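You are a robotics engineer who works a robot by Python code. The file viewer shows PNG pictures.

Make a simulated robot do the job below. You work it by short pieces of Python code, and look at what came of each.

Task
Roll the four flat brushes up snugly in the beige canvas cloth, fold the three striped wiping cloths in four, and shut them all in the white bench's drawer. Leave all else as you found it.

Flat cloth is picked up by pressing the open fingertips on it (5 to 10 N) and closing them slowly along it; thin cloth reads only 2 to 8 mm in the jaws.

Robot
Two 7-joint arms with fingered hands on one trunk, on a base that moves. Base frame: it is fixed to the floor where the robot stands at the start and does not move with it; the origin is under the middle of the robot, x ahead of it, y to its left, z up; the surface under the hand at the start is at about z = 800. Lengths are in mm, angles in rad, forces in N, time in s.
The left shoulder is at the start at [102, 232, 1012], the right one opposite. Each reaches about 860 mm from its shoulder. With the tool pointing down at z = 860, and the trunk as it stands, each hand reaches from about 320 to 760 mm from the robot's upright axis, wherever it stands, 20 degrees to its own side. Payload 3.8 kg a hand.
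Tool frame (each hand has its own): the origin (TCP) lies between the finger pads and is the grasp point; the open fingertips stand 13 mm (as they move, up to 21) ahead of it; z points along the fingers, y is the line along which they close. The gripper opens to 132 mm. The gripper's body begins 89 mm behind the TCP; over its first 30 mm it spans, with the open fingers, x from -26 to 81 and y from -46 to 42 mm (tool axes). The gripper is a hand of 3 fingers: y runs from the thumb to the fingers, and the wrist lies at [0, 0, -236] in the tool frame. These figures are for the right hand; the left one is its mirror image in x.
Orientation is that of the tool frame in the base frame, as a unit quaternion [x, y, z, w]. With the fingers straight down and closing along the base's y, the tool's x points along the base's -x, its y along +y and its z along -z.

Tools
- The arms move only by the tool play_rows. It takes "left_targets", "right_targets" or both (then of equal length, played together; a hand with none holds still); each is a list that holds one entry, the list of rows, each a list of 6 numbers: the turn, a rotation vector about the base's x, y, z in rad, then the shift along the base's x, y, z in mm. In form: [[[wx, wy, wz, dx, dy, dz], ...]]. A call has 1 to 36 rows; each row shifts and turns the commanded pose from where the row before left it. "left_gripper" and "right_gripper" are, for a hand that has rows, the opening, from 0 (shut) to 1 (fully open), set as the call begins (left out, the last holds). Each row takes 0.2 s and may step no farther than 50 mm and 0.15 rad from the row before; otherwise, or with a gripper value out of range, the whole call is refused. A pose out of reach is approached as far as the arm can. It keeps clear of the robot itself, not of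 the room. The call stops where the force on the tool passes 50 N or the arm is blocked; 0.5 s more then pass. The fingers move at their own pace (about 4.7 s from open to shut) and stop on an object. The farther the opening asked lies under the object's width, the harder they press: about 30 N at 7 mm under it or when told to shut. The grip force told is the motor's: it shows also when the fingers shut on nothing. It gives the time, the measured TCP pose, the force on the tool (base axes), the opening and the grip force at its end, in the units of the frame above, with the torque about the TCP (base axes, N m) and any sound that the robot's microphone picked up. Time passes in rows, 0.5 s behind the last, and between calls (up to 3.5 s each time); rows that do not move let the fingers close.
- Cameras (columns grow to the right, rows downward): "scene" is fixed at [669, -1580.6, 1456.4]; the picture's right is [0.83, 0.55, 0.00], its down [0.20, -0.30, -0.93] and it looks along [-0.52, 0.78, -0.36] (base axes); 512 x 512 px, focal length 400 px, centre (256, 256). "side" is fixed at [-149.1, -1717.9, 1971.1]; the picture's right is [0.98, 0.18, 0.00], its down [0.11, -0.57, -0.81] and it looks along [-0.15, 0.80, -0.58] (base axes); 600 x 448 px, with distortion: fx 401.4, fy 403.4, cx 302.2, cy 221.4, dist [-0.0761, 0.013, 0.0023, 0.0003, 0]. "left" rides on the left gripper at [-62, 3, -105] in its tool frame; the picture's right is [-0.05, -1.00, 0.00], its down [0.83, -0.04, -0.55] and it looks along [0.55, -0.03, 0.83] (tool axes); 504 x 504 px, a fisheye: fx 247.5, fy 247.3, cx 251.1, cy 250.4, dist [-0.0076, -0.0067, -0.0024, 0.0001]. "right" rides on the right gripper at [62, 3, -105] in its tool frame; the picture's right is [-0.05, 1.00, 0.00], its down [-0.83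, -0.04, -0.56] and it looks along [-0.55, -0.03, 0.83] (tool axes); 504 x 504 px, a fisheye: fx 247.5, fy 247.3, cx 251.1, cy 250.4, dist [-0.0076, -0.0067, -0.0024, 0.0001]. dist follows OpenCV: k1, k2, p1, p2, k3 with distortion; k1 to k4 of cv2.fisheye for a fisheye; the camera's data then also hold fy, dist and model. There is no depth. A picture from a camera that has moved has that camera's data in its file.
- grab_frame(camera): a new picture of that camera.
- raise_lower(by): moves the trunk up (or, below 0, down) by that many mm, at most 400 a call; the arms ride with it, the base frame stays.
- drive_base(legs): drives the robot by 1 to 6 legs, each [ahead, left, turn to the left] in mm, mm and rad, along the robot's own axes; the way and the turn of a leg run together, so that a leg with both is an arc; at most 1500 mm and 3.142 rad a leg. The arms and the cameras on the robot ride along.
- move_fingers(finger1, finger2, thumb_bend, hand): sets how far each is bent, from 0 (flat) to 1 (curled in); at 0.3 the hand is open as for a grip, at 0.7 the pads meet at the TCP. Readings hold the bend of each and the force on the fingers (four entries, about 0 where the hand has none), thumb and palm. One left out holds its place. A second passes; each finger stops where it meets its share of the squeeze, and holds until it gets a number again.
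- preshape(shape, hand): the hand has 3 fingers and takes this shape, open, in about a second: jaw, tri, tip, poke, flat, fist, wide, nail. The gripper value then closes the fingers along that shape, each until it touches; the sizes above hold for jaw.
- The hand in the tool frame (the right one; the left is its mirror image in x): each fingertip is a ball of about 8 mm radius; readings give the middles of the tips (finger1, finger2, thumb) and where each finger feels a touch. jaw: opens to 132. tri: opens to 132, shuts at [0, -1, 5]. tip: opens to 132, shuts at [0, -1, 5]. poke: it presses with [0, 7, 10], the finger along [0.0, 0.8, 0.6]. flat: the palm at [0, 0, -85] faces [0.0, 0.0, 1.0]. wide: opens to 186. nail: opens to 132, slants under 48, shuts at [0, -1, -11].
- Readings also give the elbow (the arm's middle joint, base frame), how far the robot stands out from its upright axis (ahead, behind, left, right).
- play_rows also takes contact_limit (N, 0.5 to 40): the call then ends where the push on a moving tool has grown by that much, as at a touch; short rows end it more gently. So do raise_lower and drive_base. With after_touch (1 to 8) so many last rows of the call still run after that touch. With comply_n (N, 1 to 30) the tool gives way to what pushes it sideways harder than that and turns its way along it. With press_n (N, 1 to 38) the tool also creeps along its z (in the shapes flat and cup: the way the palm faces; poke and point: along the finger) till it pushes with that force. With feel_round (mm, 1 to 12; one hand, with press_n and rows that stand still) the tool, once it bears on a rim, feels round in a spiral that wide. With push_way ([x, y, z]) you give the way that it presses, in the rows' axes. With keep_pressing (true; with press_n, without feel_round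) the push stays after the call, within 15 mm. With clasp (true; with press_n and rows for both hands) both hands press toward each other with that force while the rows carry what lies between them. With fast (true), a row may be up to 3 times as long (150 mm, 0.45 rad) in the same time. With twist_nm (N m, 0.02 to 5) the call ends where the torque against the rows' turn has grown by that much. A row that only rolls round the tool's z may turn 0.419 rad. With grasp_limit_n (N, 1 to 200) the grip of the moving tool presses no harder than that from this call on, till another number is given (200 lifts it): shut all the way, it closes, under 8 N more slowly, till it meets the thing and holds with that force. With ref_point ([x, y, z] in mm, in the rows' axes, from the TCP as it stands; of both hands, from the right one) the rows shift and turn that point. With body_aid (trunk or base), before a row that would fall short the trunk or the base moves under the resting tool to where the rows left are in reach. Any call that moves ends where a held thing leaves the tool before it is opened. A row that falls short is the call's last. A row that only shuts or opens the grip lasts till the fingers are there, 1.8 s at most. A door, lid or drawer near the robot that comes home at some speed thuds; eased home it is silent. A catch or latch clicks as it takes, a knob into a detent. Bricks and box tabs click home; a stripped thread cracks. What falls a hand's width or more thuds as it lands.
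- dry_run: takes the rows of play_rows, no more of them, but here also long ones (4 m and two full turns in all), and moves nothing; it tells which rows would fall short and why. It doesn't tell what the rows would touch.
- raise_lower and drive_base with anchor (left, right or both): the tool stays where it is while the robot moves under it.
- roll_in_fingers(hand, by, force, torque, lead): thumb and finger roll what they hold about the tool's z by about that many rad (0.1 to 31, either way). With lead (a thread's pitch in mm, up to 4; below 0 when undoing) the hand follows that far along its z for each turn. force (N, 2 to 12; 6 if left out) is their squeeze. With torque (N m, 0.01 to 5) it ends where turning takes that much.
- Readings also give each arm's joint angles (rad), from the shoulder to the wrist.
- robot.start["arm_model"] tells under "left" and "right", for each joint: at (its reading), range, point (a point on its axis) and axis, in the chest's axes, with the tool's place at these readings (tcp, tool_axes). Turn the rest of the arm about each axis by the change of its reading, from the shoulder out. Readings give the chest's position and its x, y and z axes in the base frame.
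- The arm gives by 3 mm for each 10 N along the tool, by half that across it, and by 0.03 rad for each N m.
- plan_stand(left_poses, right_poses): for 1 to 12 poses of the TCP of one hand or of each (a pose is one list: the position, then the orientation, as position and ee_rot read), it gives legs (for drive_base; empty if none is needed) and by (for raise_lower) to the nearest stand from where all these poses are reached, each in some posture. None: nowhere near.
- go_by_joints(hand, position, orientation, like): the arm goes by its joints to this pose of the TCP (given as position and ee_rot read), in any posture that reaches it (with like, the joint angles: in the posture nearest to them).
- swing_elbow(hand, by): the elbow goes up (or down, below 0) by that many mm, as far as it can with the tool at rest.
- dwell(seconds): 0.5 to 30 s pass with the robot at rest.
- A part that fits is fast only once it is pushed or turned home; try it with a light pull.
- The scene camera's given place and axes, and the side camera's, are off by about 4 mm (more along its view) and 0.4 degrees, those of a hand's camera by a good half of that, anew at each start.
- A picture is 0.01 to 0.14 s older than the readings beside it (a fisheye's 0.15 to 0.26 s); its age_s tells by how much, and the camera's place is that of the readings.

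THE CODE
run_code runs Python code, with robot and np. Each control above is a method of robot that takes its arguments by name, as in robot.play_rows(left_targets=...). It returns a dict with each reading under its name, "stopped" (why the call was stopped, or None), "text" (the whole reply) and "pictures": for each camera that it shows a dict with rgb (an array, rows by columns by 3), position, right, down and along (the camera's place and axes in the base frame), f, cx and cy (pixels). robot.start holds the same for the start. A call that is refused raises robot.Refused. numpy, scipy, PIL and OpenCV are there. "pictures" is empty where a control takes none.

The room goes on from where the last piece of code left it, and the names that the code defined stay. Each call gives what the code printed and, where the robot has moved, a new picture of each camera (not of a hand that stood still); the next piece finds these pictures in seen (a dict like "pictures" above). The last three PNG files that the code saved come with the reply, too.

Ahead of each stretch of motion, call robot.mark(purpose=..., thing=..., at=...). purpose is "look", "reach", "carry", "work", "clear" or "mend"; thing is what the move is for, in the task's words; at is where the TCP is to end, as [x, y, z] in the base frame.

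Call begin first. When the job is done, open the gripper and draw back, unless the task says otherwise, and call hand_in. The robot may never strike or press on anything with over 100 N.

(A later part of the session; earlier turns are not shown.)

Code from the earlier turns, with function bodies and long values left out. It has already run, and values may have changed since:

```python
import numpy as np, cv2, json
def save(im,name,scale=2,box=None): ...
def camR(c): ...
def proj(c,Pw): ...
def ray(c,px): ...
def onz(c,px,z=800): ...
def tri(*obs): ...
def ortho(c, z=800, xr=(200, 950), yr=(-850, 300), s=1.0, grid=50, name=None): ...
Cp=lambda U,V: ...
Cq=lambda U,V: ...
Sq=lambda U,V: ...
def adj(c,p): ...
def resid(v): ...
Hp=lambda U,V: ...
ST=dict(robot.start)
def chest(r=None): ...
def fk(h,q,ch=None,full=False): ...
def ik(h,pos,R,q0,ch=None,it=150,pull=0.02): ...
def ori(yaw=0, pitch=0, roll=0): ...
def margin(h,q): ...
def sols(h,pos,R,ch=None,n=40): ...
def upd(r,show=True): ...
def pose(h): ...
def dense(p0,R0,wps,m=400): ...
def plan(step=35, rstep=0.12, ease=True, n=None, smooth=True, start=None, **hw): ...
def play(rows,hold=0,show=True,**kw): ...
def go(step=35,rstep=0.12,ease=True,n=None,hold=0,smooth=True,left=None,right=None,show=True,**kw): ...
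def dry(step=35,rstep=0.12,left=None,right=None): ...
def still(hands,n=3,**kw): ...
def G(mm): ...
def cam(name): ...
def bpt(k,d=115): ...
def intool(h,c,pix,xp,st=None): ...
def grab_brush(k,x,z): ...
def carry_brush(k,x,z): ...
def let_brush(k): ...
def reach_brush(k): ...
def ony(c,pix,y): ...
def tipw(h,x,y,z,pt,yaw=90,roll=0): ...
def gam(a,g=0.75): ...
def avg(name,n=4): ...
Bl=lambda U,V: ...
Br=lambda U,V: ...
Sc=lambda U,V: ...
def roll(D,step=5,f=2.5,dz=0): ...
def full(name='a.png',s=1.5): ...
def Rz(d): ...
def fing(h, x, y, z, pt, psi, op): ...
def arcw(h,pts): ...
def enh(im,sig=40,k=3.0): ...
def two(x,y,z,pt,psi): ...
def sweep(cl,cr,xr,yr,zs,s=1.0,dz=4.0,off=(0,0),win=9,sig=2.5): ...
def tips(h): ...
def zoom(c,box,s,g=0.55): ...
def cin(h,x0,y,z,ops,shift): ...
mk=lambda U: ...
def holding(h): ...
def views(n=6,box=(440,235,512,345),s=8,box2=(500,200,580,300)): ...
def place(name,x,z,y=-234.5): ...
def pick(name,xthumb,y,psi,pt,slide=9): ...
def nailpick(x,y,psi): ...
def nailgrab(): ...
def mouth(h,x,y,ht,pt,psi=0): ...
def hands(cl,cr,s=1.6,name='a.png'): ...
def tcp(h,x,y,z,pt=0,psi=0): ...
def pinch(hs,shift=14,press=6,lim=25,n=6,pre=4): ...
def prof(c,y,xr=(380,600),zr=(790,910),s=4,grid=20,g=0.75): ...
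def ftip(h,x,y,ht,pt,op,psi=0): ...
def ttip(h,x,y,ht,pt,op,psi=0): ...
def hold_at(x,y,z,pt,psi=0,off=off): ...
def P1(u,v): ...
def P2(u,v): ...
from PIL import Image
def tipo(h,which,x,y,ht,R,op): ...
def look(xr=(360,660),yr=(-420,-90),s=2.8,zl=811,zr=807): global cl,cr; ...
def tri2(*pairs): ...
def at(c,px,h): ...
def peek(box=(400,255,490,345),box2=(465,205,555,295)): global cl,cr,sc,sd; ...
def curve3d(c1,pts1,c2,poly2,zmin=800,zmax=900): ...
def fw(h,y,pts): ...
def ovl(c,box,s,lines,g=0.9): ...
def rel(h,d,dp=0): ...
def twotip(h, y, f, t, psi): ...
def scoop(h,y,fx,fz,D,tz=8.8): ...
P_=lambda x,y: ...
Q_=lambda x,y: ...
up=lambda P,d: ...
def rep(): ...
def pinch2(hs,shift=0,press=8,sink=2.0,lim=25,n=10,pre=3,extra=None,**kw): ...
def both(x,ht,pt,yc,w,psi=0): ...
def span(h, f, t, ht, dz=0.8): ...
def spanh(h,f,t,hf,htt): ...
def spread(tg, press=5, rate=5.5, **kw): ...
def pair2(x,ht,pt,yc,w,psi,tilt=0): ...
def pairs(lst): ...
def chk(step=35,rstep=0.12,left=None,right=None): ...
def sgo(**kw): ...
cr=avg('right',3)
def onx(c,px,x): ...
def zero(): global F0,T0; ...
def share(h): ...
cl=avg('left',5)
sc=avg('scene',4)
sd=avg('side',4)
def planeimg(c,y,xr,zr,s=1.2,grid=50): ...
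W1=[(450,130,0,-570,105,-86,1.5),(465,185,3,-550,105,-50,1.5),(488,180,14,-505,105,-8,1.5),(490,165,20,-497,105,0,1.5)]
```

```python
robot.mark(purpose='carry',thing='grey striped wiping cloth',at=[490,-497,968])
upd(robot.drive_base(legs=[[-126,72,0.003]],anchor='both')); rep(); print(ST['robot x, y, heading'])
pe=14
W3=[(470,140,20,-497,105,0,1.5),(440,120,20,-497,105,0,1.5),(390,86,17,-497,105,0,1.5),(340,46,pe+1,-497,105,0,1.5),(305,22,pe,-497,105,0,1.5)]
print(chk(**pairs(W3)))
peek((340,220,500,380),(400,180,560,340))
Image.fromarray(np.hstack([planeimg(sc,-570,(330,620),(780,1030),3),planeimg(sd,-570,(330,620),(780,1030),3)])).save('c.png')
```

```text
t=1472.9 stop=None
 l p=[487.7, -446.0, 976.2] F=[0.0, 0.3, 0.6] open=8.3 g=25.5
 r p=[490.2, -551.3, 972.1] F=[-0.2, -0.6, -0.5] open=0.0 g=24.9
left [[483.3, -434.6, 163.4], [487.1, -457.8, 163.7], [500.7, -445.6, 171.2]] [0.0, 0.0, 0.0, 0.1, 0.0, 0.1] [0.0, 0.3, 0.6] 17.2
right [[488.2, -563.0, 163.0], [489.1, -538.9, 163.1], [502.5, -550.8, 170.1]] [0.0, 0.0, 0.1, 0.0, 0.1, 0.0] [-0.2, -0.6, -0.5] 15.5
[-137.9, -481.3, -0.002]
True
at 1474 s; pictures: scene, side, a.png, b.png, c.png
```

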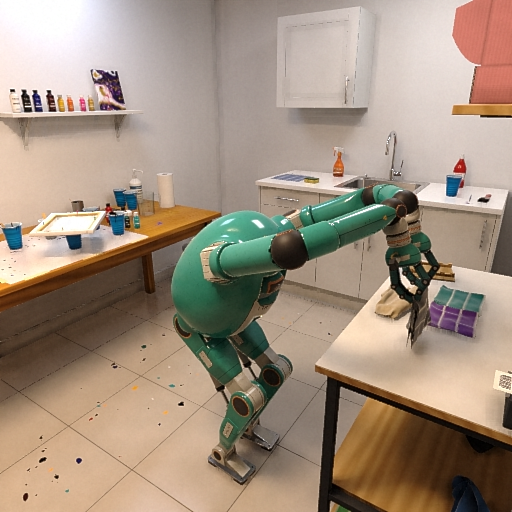

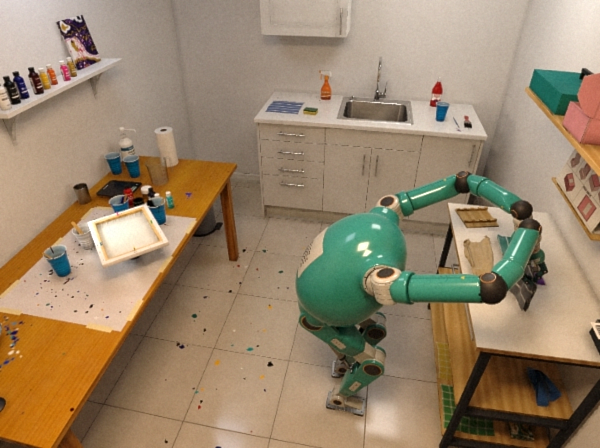

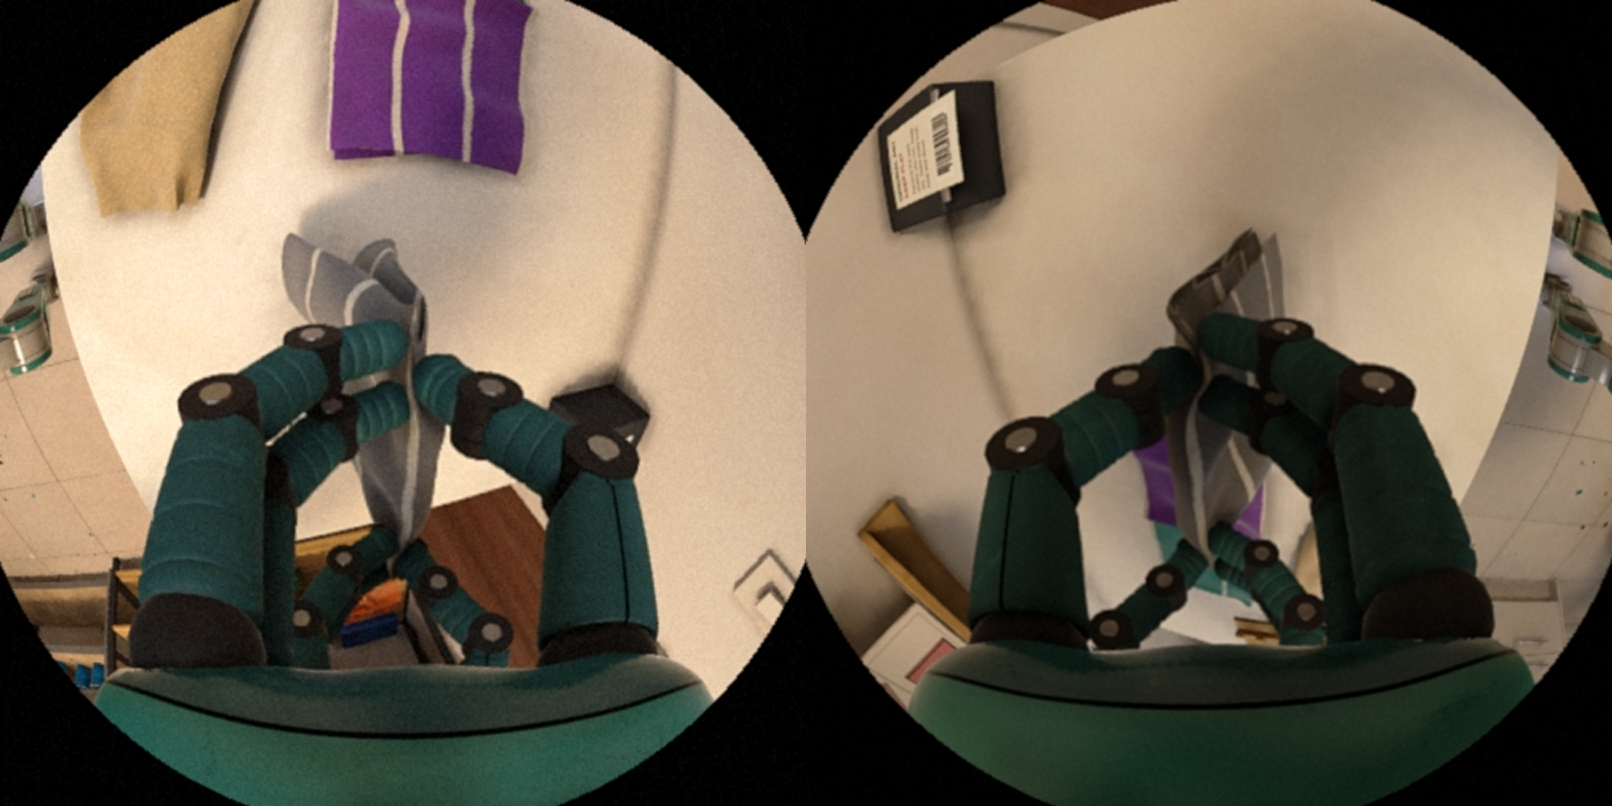

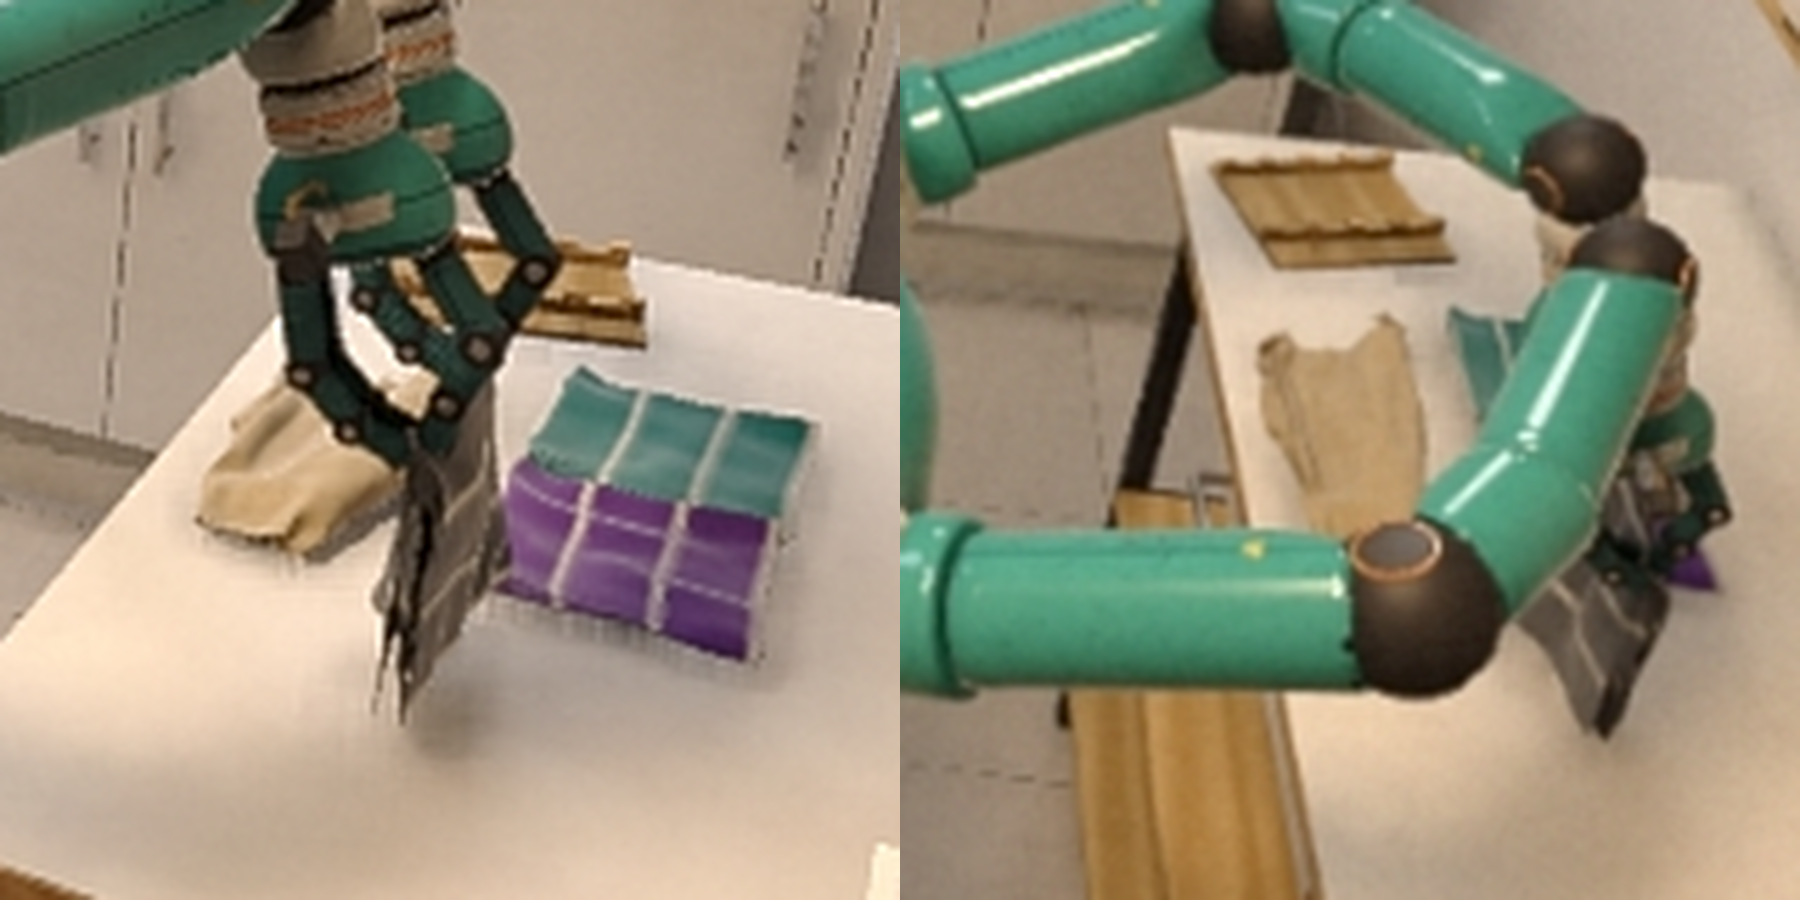

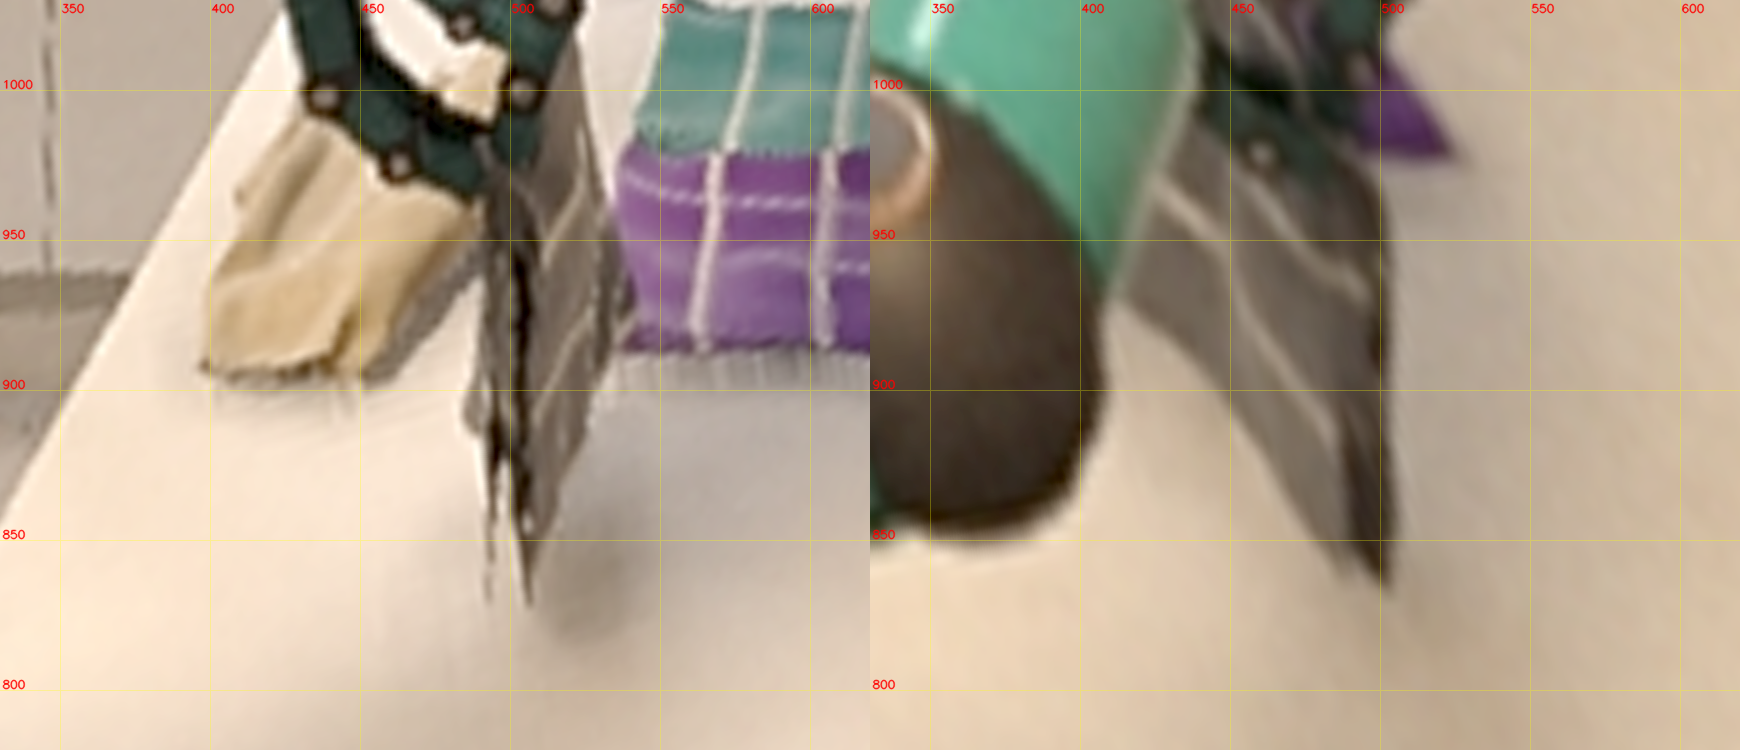

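```python
robot.mark(purpose='work',thing='grey striped wiping cloth',at=[305,-497,825])
W3a=[(484,140,22,-497,105,0,1.5),(445,122,22,-497,105,0,1.5),(385,88,19,-497,105,0,1.5)]
sgo(**pairs(W3a),step=14); rep()
peek((340,240,480,380),(430,200,560,330))
```

```text
t=1476.9 stop=None
 l p=[380.4, -443.7, 899.2] F=[-0.1, 0.4, 1.1] open=8.5 g=25.1
 r p=[383.3, -549.7, 895.9] F=[-0.1, -0.6, -0.4] open=0.0 g=25.4
left [[375.8, -432.4, 86.5], [379.7, -455.5, 86.8], [393.5, -443.3, 94.0]] [0.0, 0.0, 0.0, 0.0, 0.1, 0.1] [-0.1, 0.4, 1.1] 17.2
right [[381.1, -561.4, 86.8], [382.0, -537.3, 86.9], [395.6, -549.2, 93.7]] [0.1, 0.1, 0.0, 0.0, 0.0, 0.1] [-0.1, -0.6, -0.4] 15.5
at 1477 s; pictures: scene, right, left, side, a.png, b.png
```

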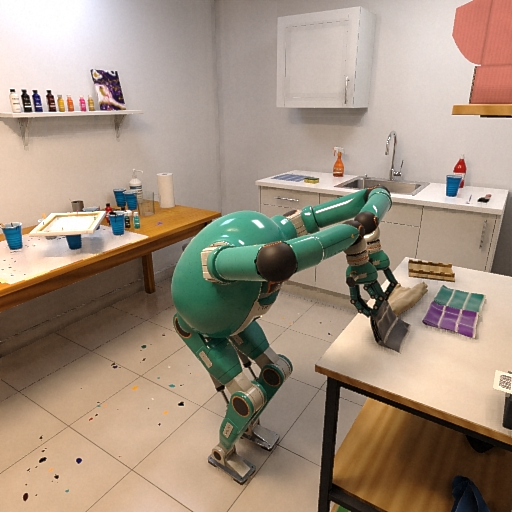

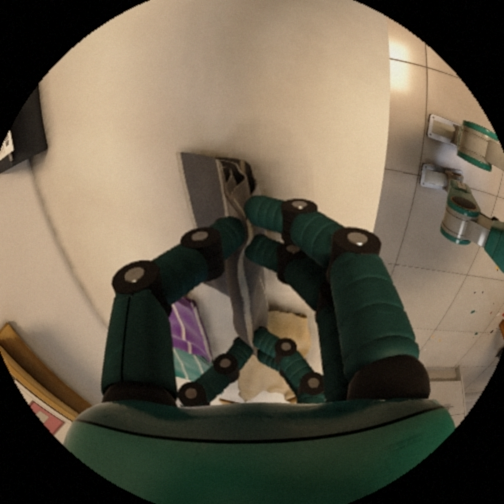

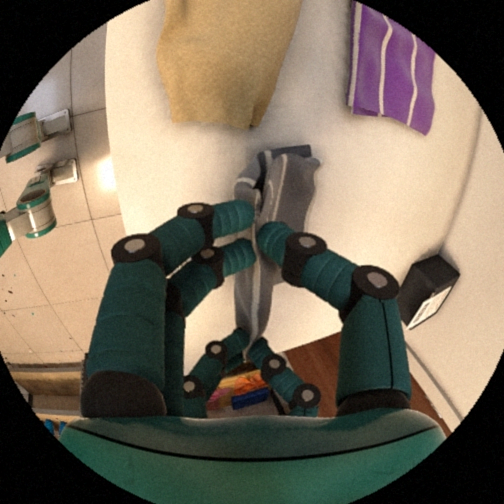

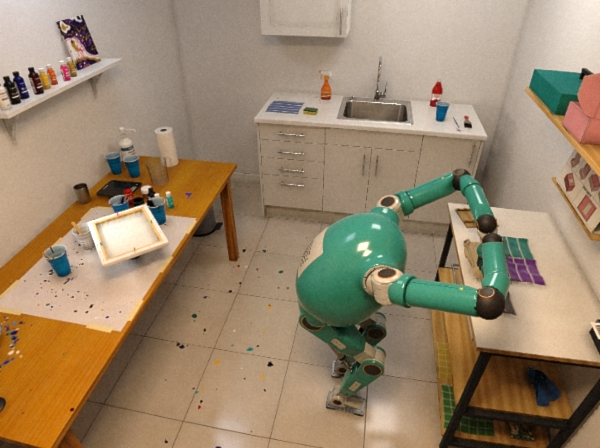

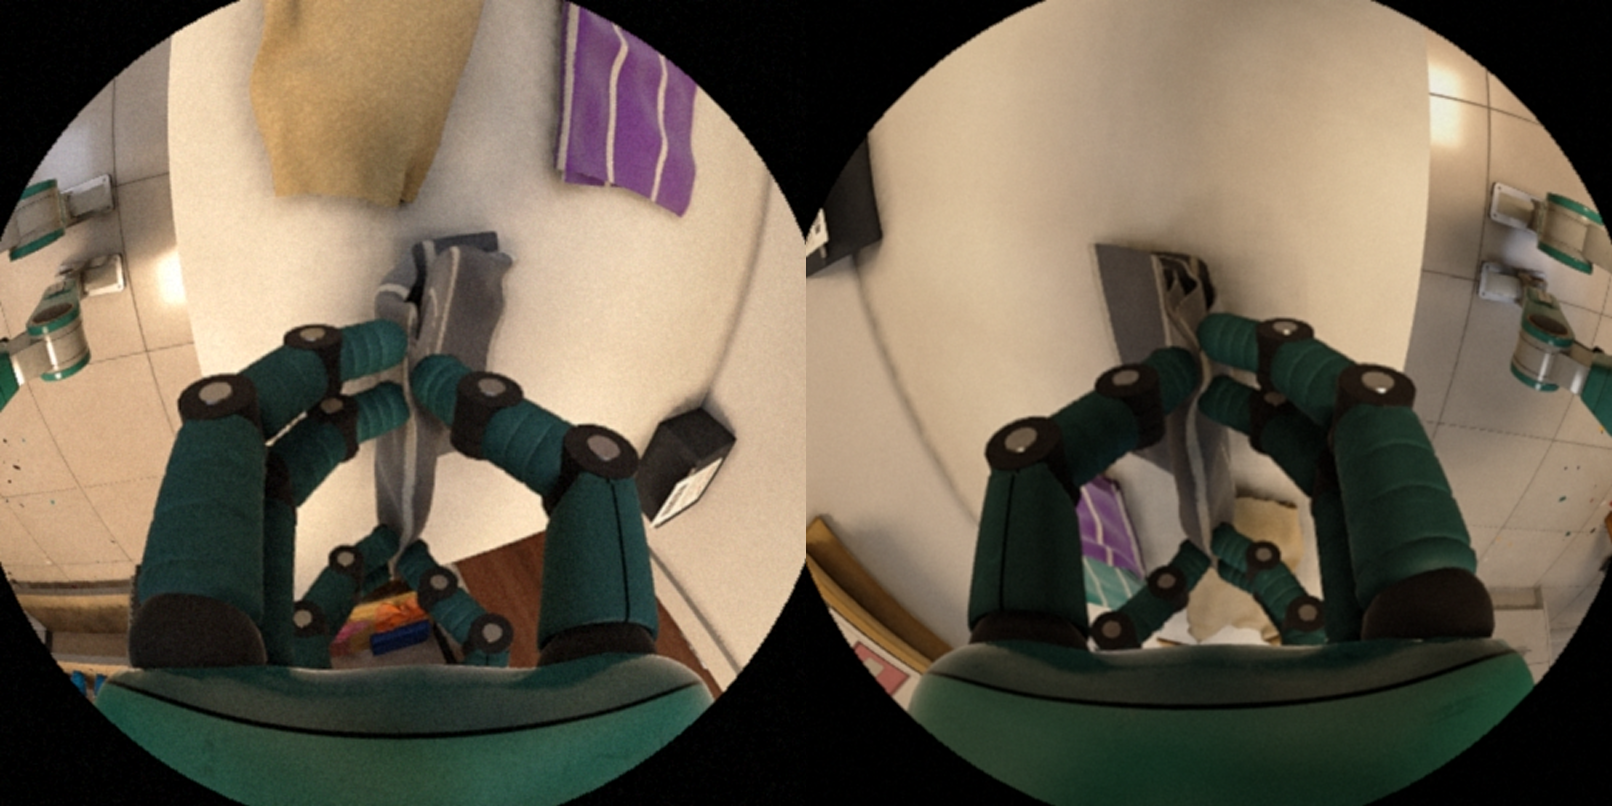

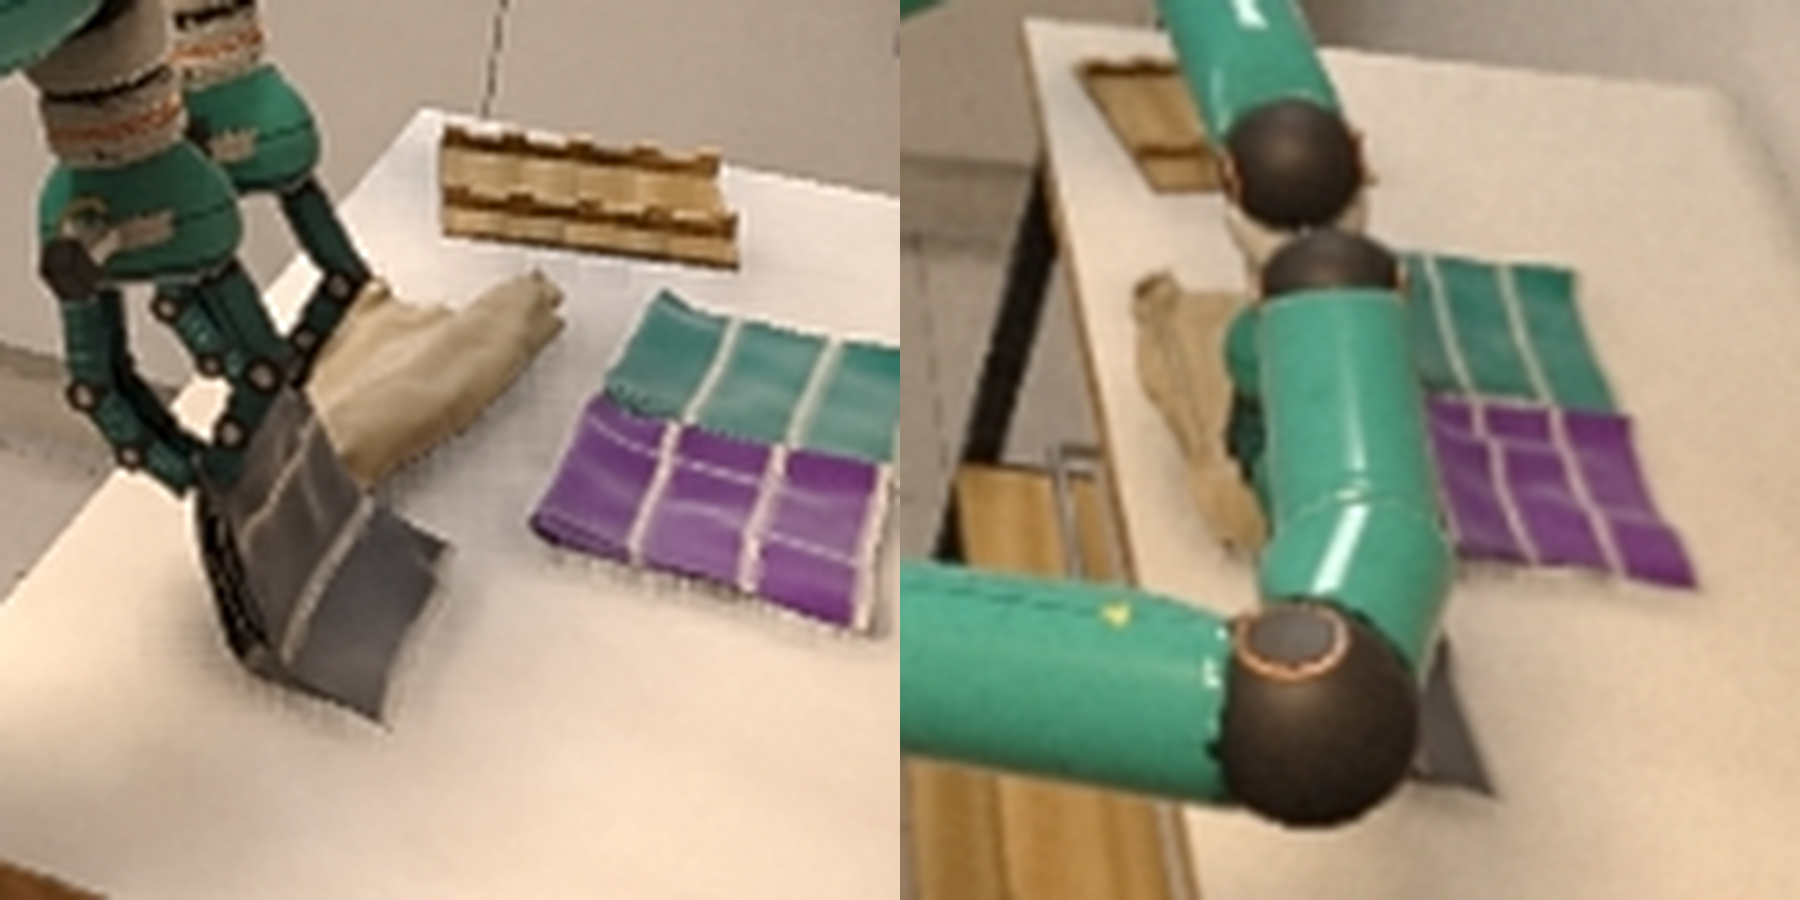

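```python
W3b=[(340,52,18,-497,105,0,1.5),(298,22,18,-497,105,0,1.5)]
if not chk(**pairs(W3b)):
    W3b=[(340,52,16,-497,105,0,1.5),(298,22,14,-497,105,0,1.5)]
sgo(**pairs(W3b),step=14); rep()
peek((320,260,460,400),(430,220,560,350))
```

```text
t=1479.3 stop=None
 l p=[293.5, -444.7, 833.7] F=[0.1, 0.3, 0.8] open=8.5 g=24.9
 r p=[296.4, -549.6, 828.9] F=[0.0, -0.8, 0.1] open=0.0 g=25.0
left [[288.9, -433.4, 21.2], [292.7, -456.5, 21.3], [306.6, -444.3, 28.4]] [0.0, 0.0, 0.0, 0.1, 0.0, 0.0] [0.1, 0.3, 0.8] 17.2
right [[294.1, -561.2, 19.7], [295.0, -537.1, 20.1], [308.7, -549.1, 26.4]] [0.1, 0.1, 0.1, 0.0, 0.1, 0.0] [0.0, -0.8, 0.1] 15.5
at 1479 s; pictures: scene, right, left, side, a.png, b.png
```

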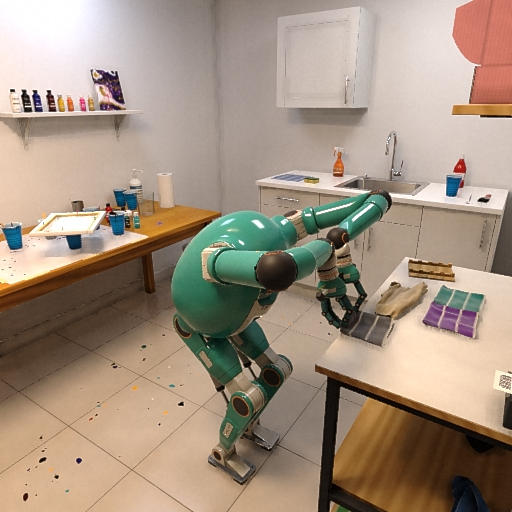

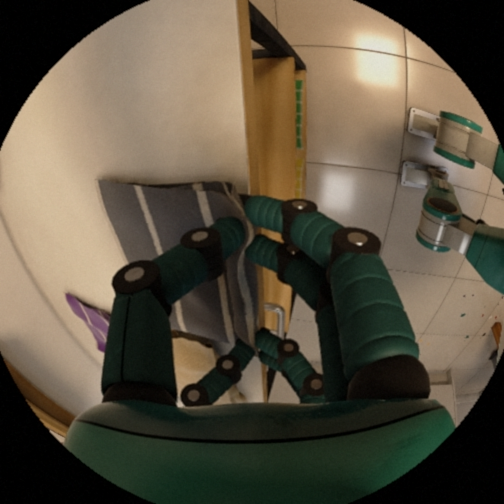

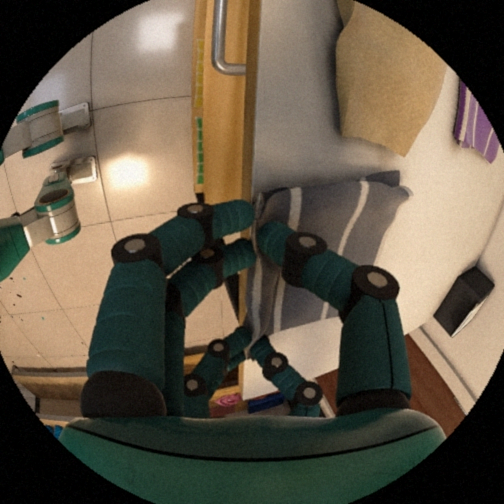

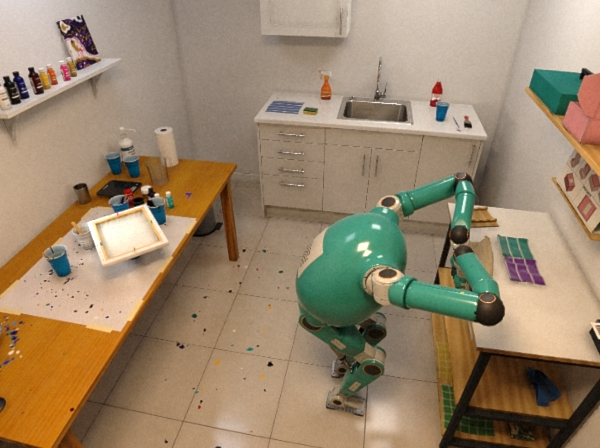

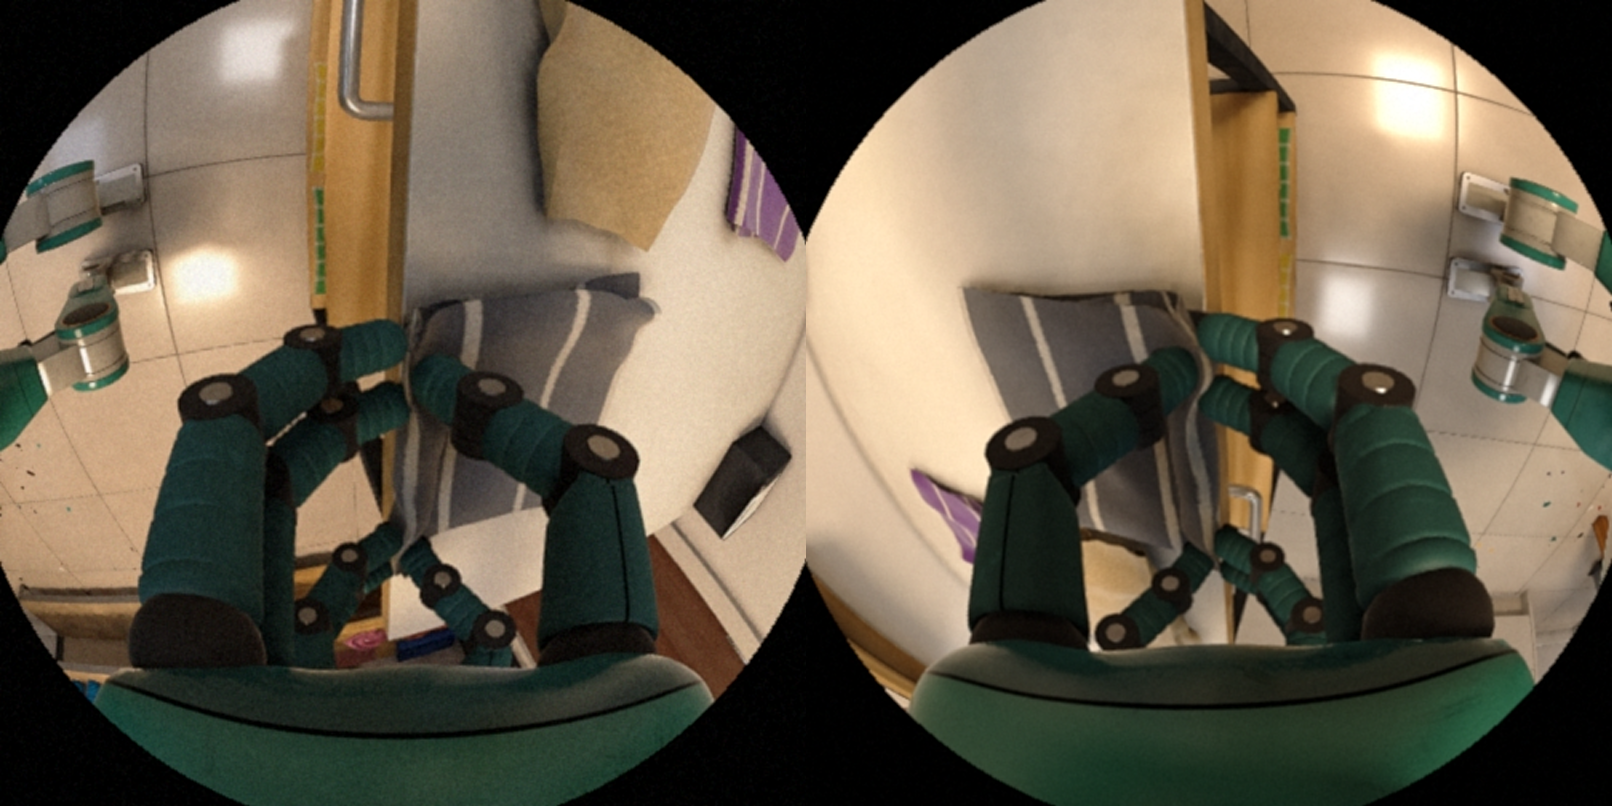

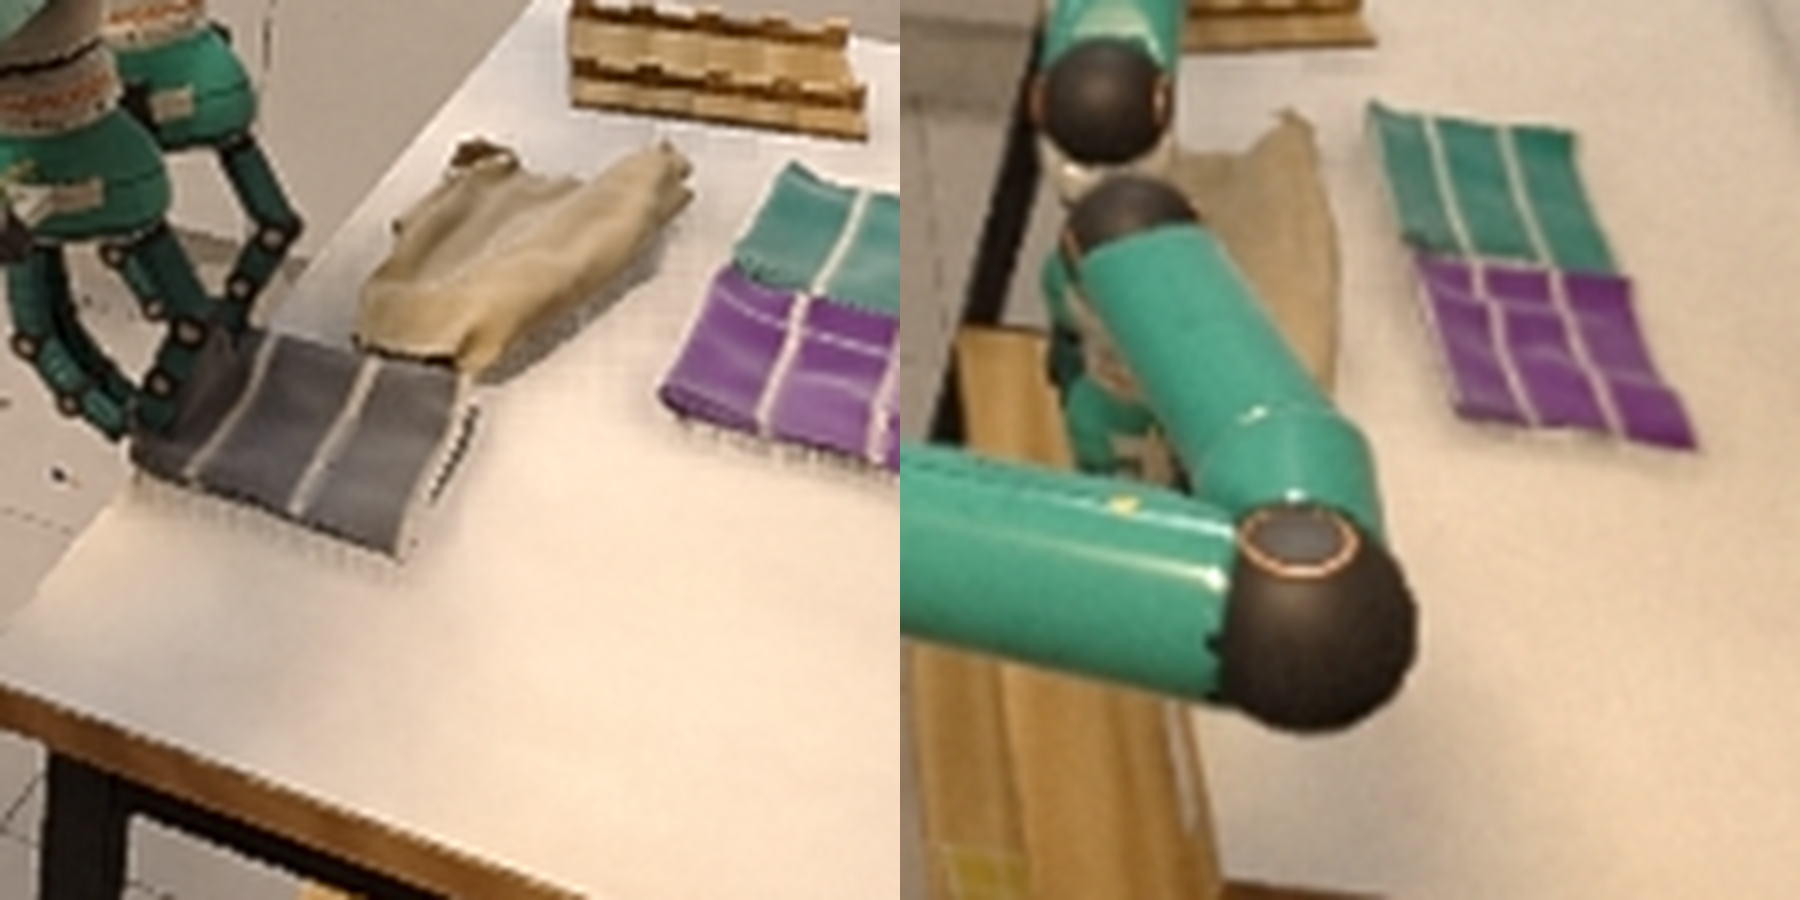

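```python
look((240,500),(-620,-340),3.2,809,805)
clh,crh=cl,cr
a=zoom(cl,(170,0,290,120),8,0.8); b=zoom(cr,(230,280,320,370),960/90,0.8)
Image.fromarray(np.hstack([a[:960],b[:960]])).save('b.png')
print(cl['position'],cr['position'])
```

```text
[ 257.8 -379.3  931. ] [ 261.4 -614.8  925. ]
at 1479 s; pictures: a.png, c.png, b.png
```

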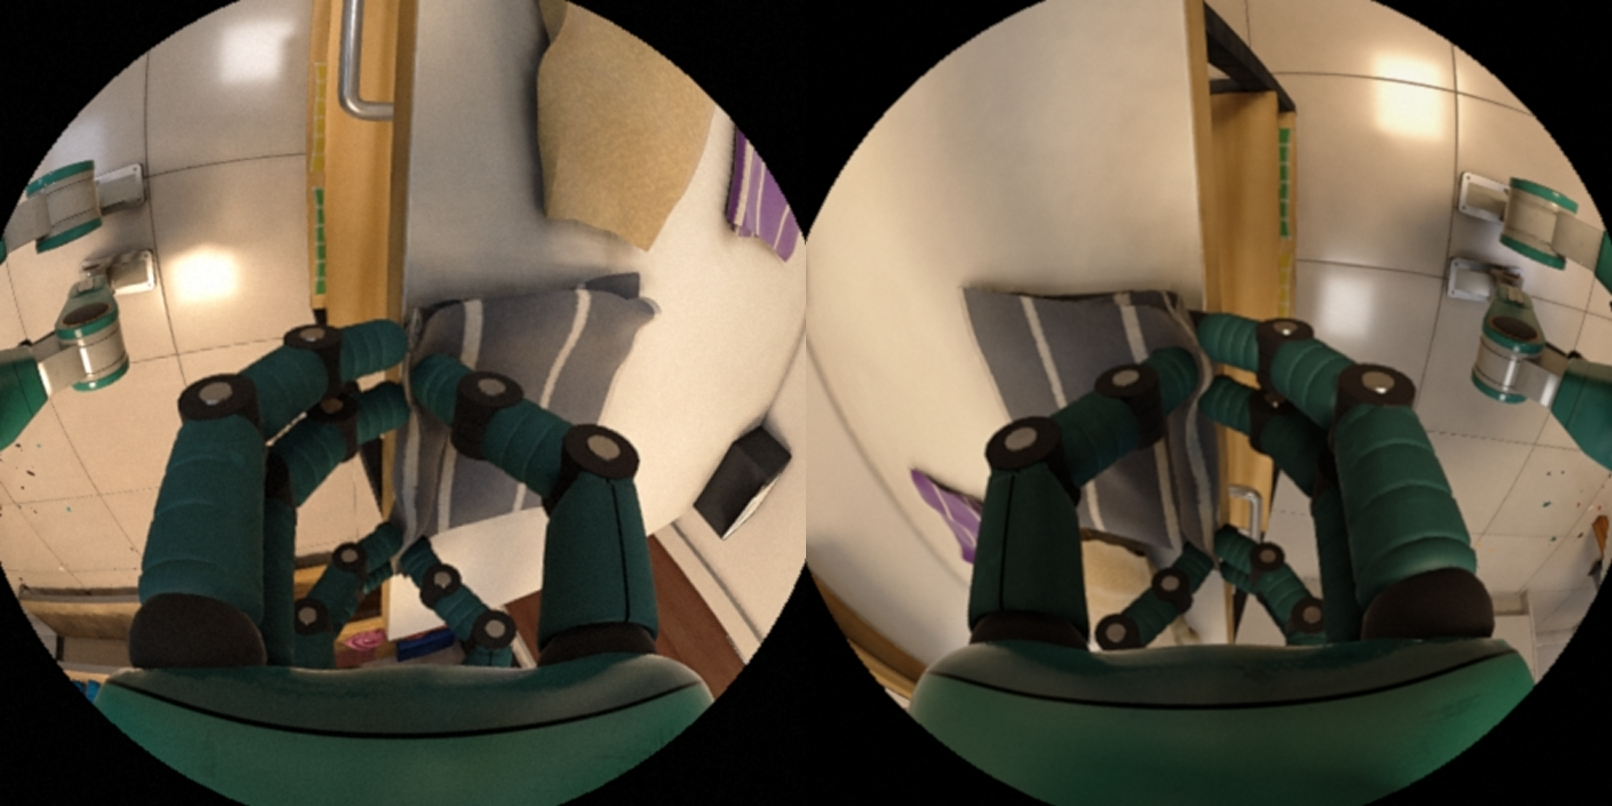

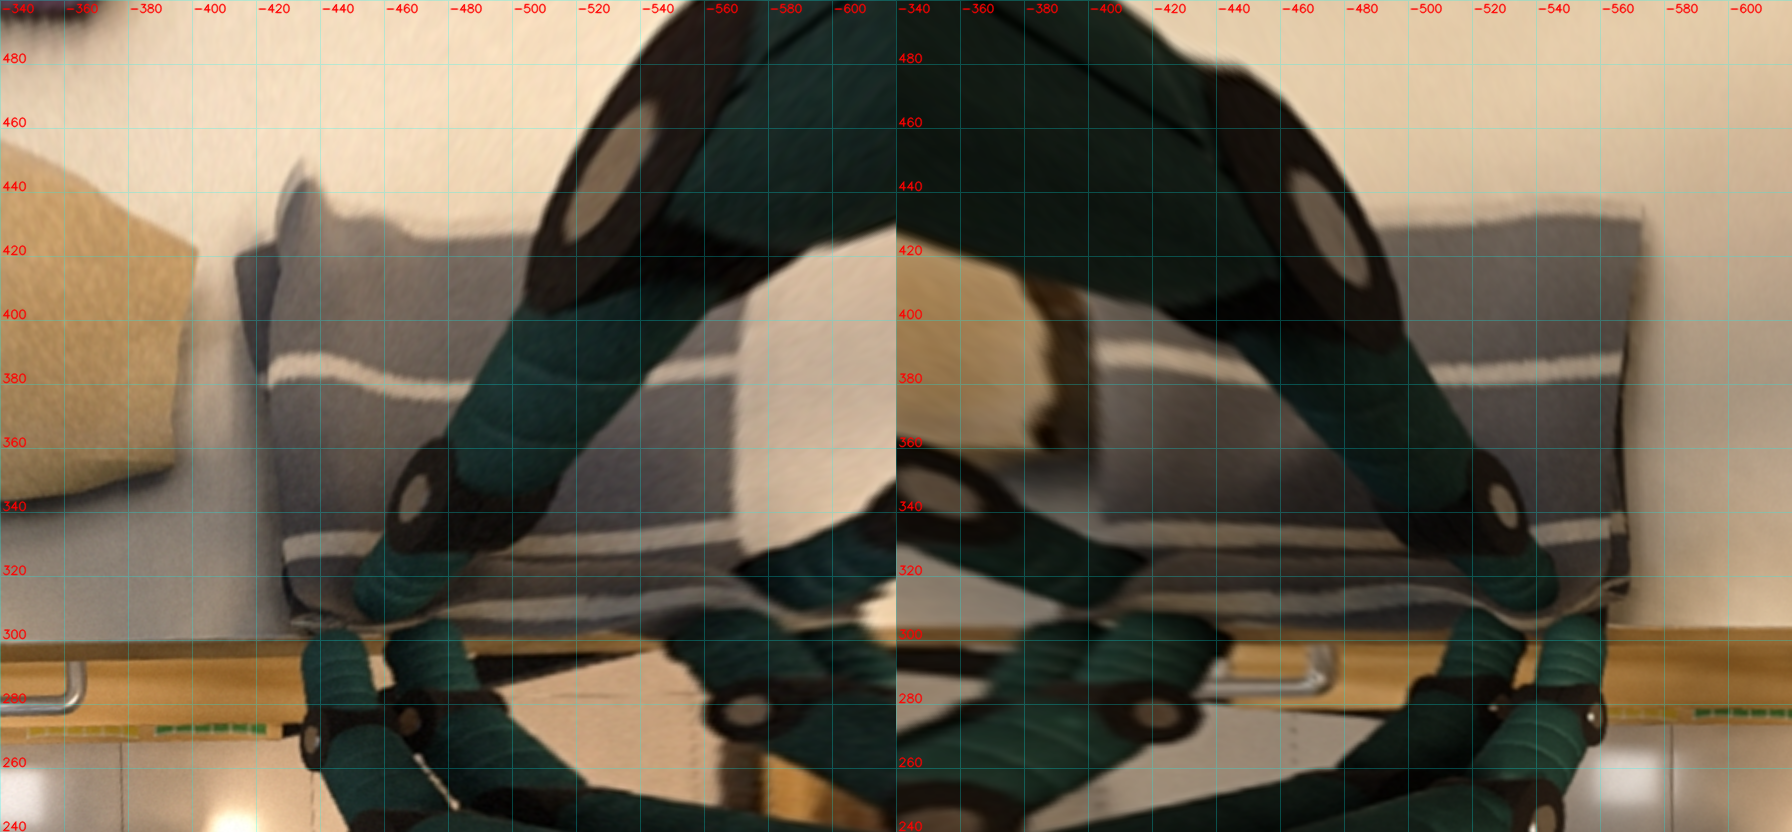

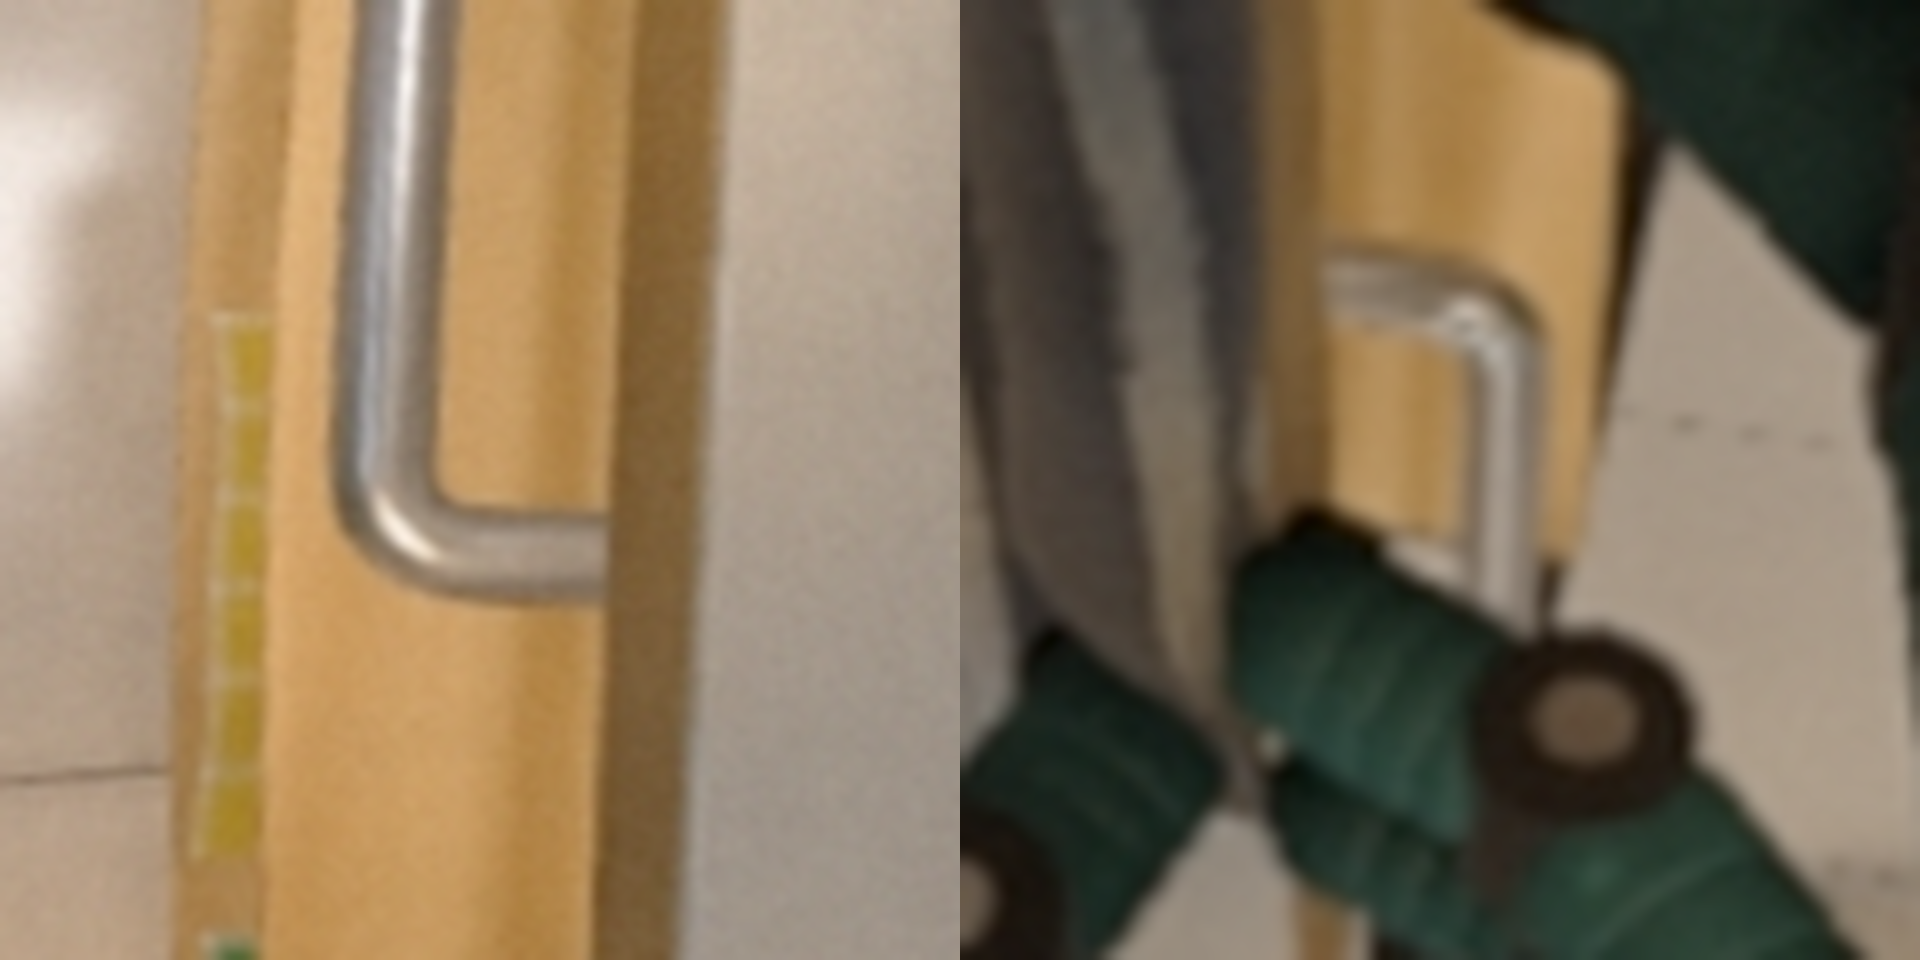

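```python
print('handle corner',tri2((cl,(217.5-0.44,69.6-0.44)),(cr,(281.3-0.45,307.2-0.45))))
robot.mark(purpose='clear',thing='grey striped wiping cloth',at=[285,-497,900])
go(**pairs([(290,36,18,-497,107,0,1.5)]),n=7,ease=False,left_gripper=G(40),right_gripper=G(40)); rep()
peek((320,260,460,400),(430,220,560,350))
```

```text
handle corner (array([ 304.7, -350.9,  697.5]), [2.3, 2.3])
t=1481.2 stop=None
 l p=[285.5, -443.6, 847.7] F=[-0.2, 0.4, 0.4] open=40.3 g=0.1
 r p=[288.8, -549.9, 844.2] F=[0.0, -0.8, -0.3] open=40.6 g=0.1
left [[263.5, -432.5, 27.4], [263.7, -456.2, 28.5], [318.3, -443.6, 46.4]] [0.1, 0.0, 0.0, 0.0, 0.0, 0.1] [-0.2, 0.4, 0.4] 57.8
right [[264.5, -561.7, 28.1], [263.3, -537.2, 29.0], [318.2, -550.1, 46.7]] [0.1, 0.1, 0.0, 0.0, 0.0, 0.0] [0.0, -0.8, -0.3] 57.3
at 1481 s; pictures: scene, right, left, side, a.png, b.png
```

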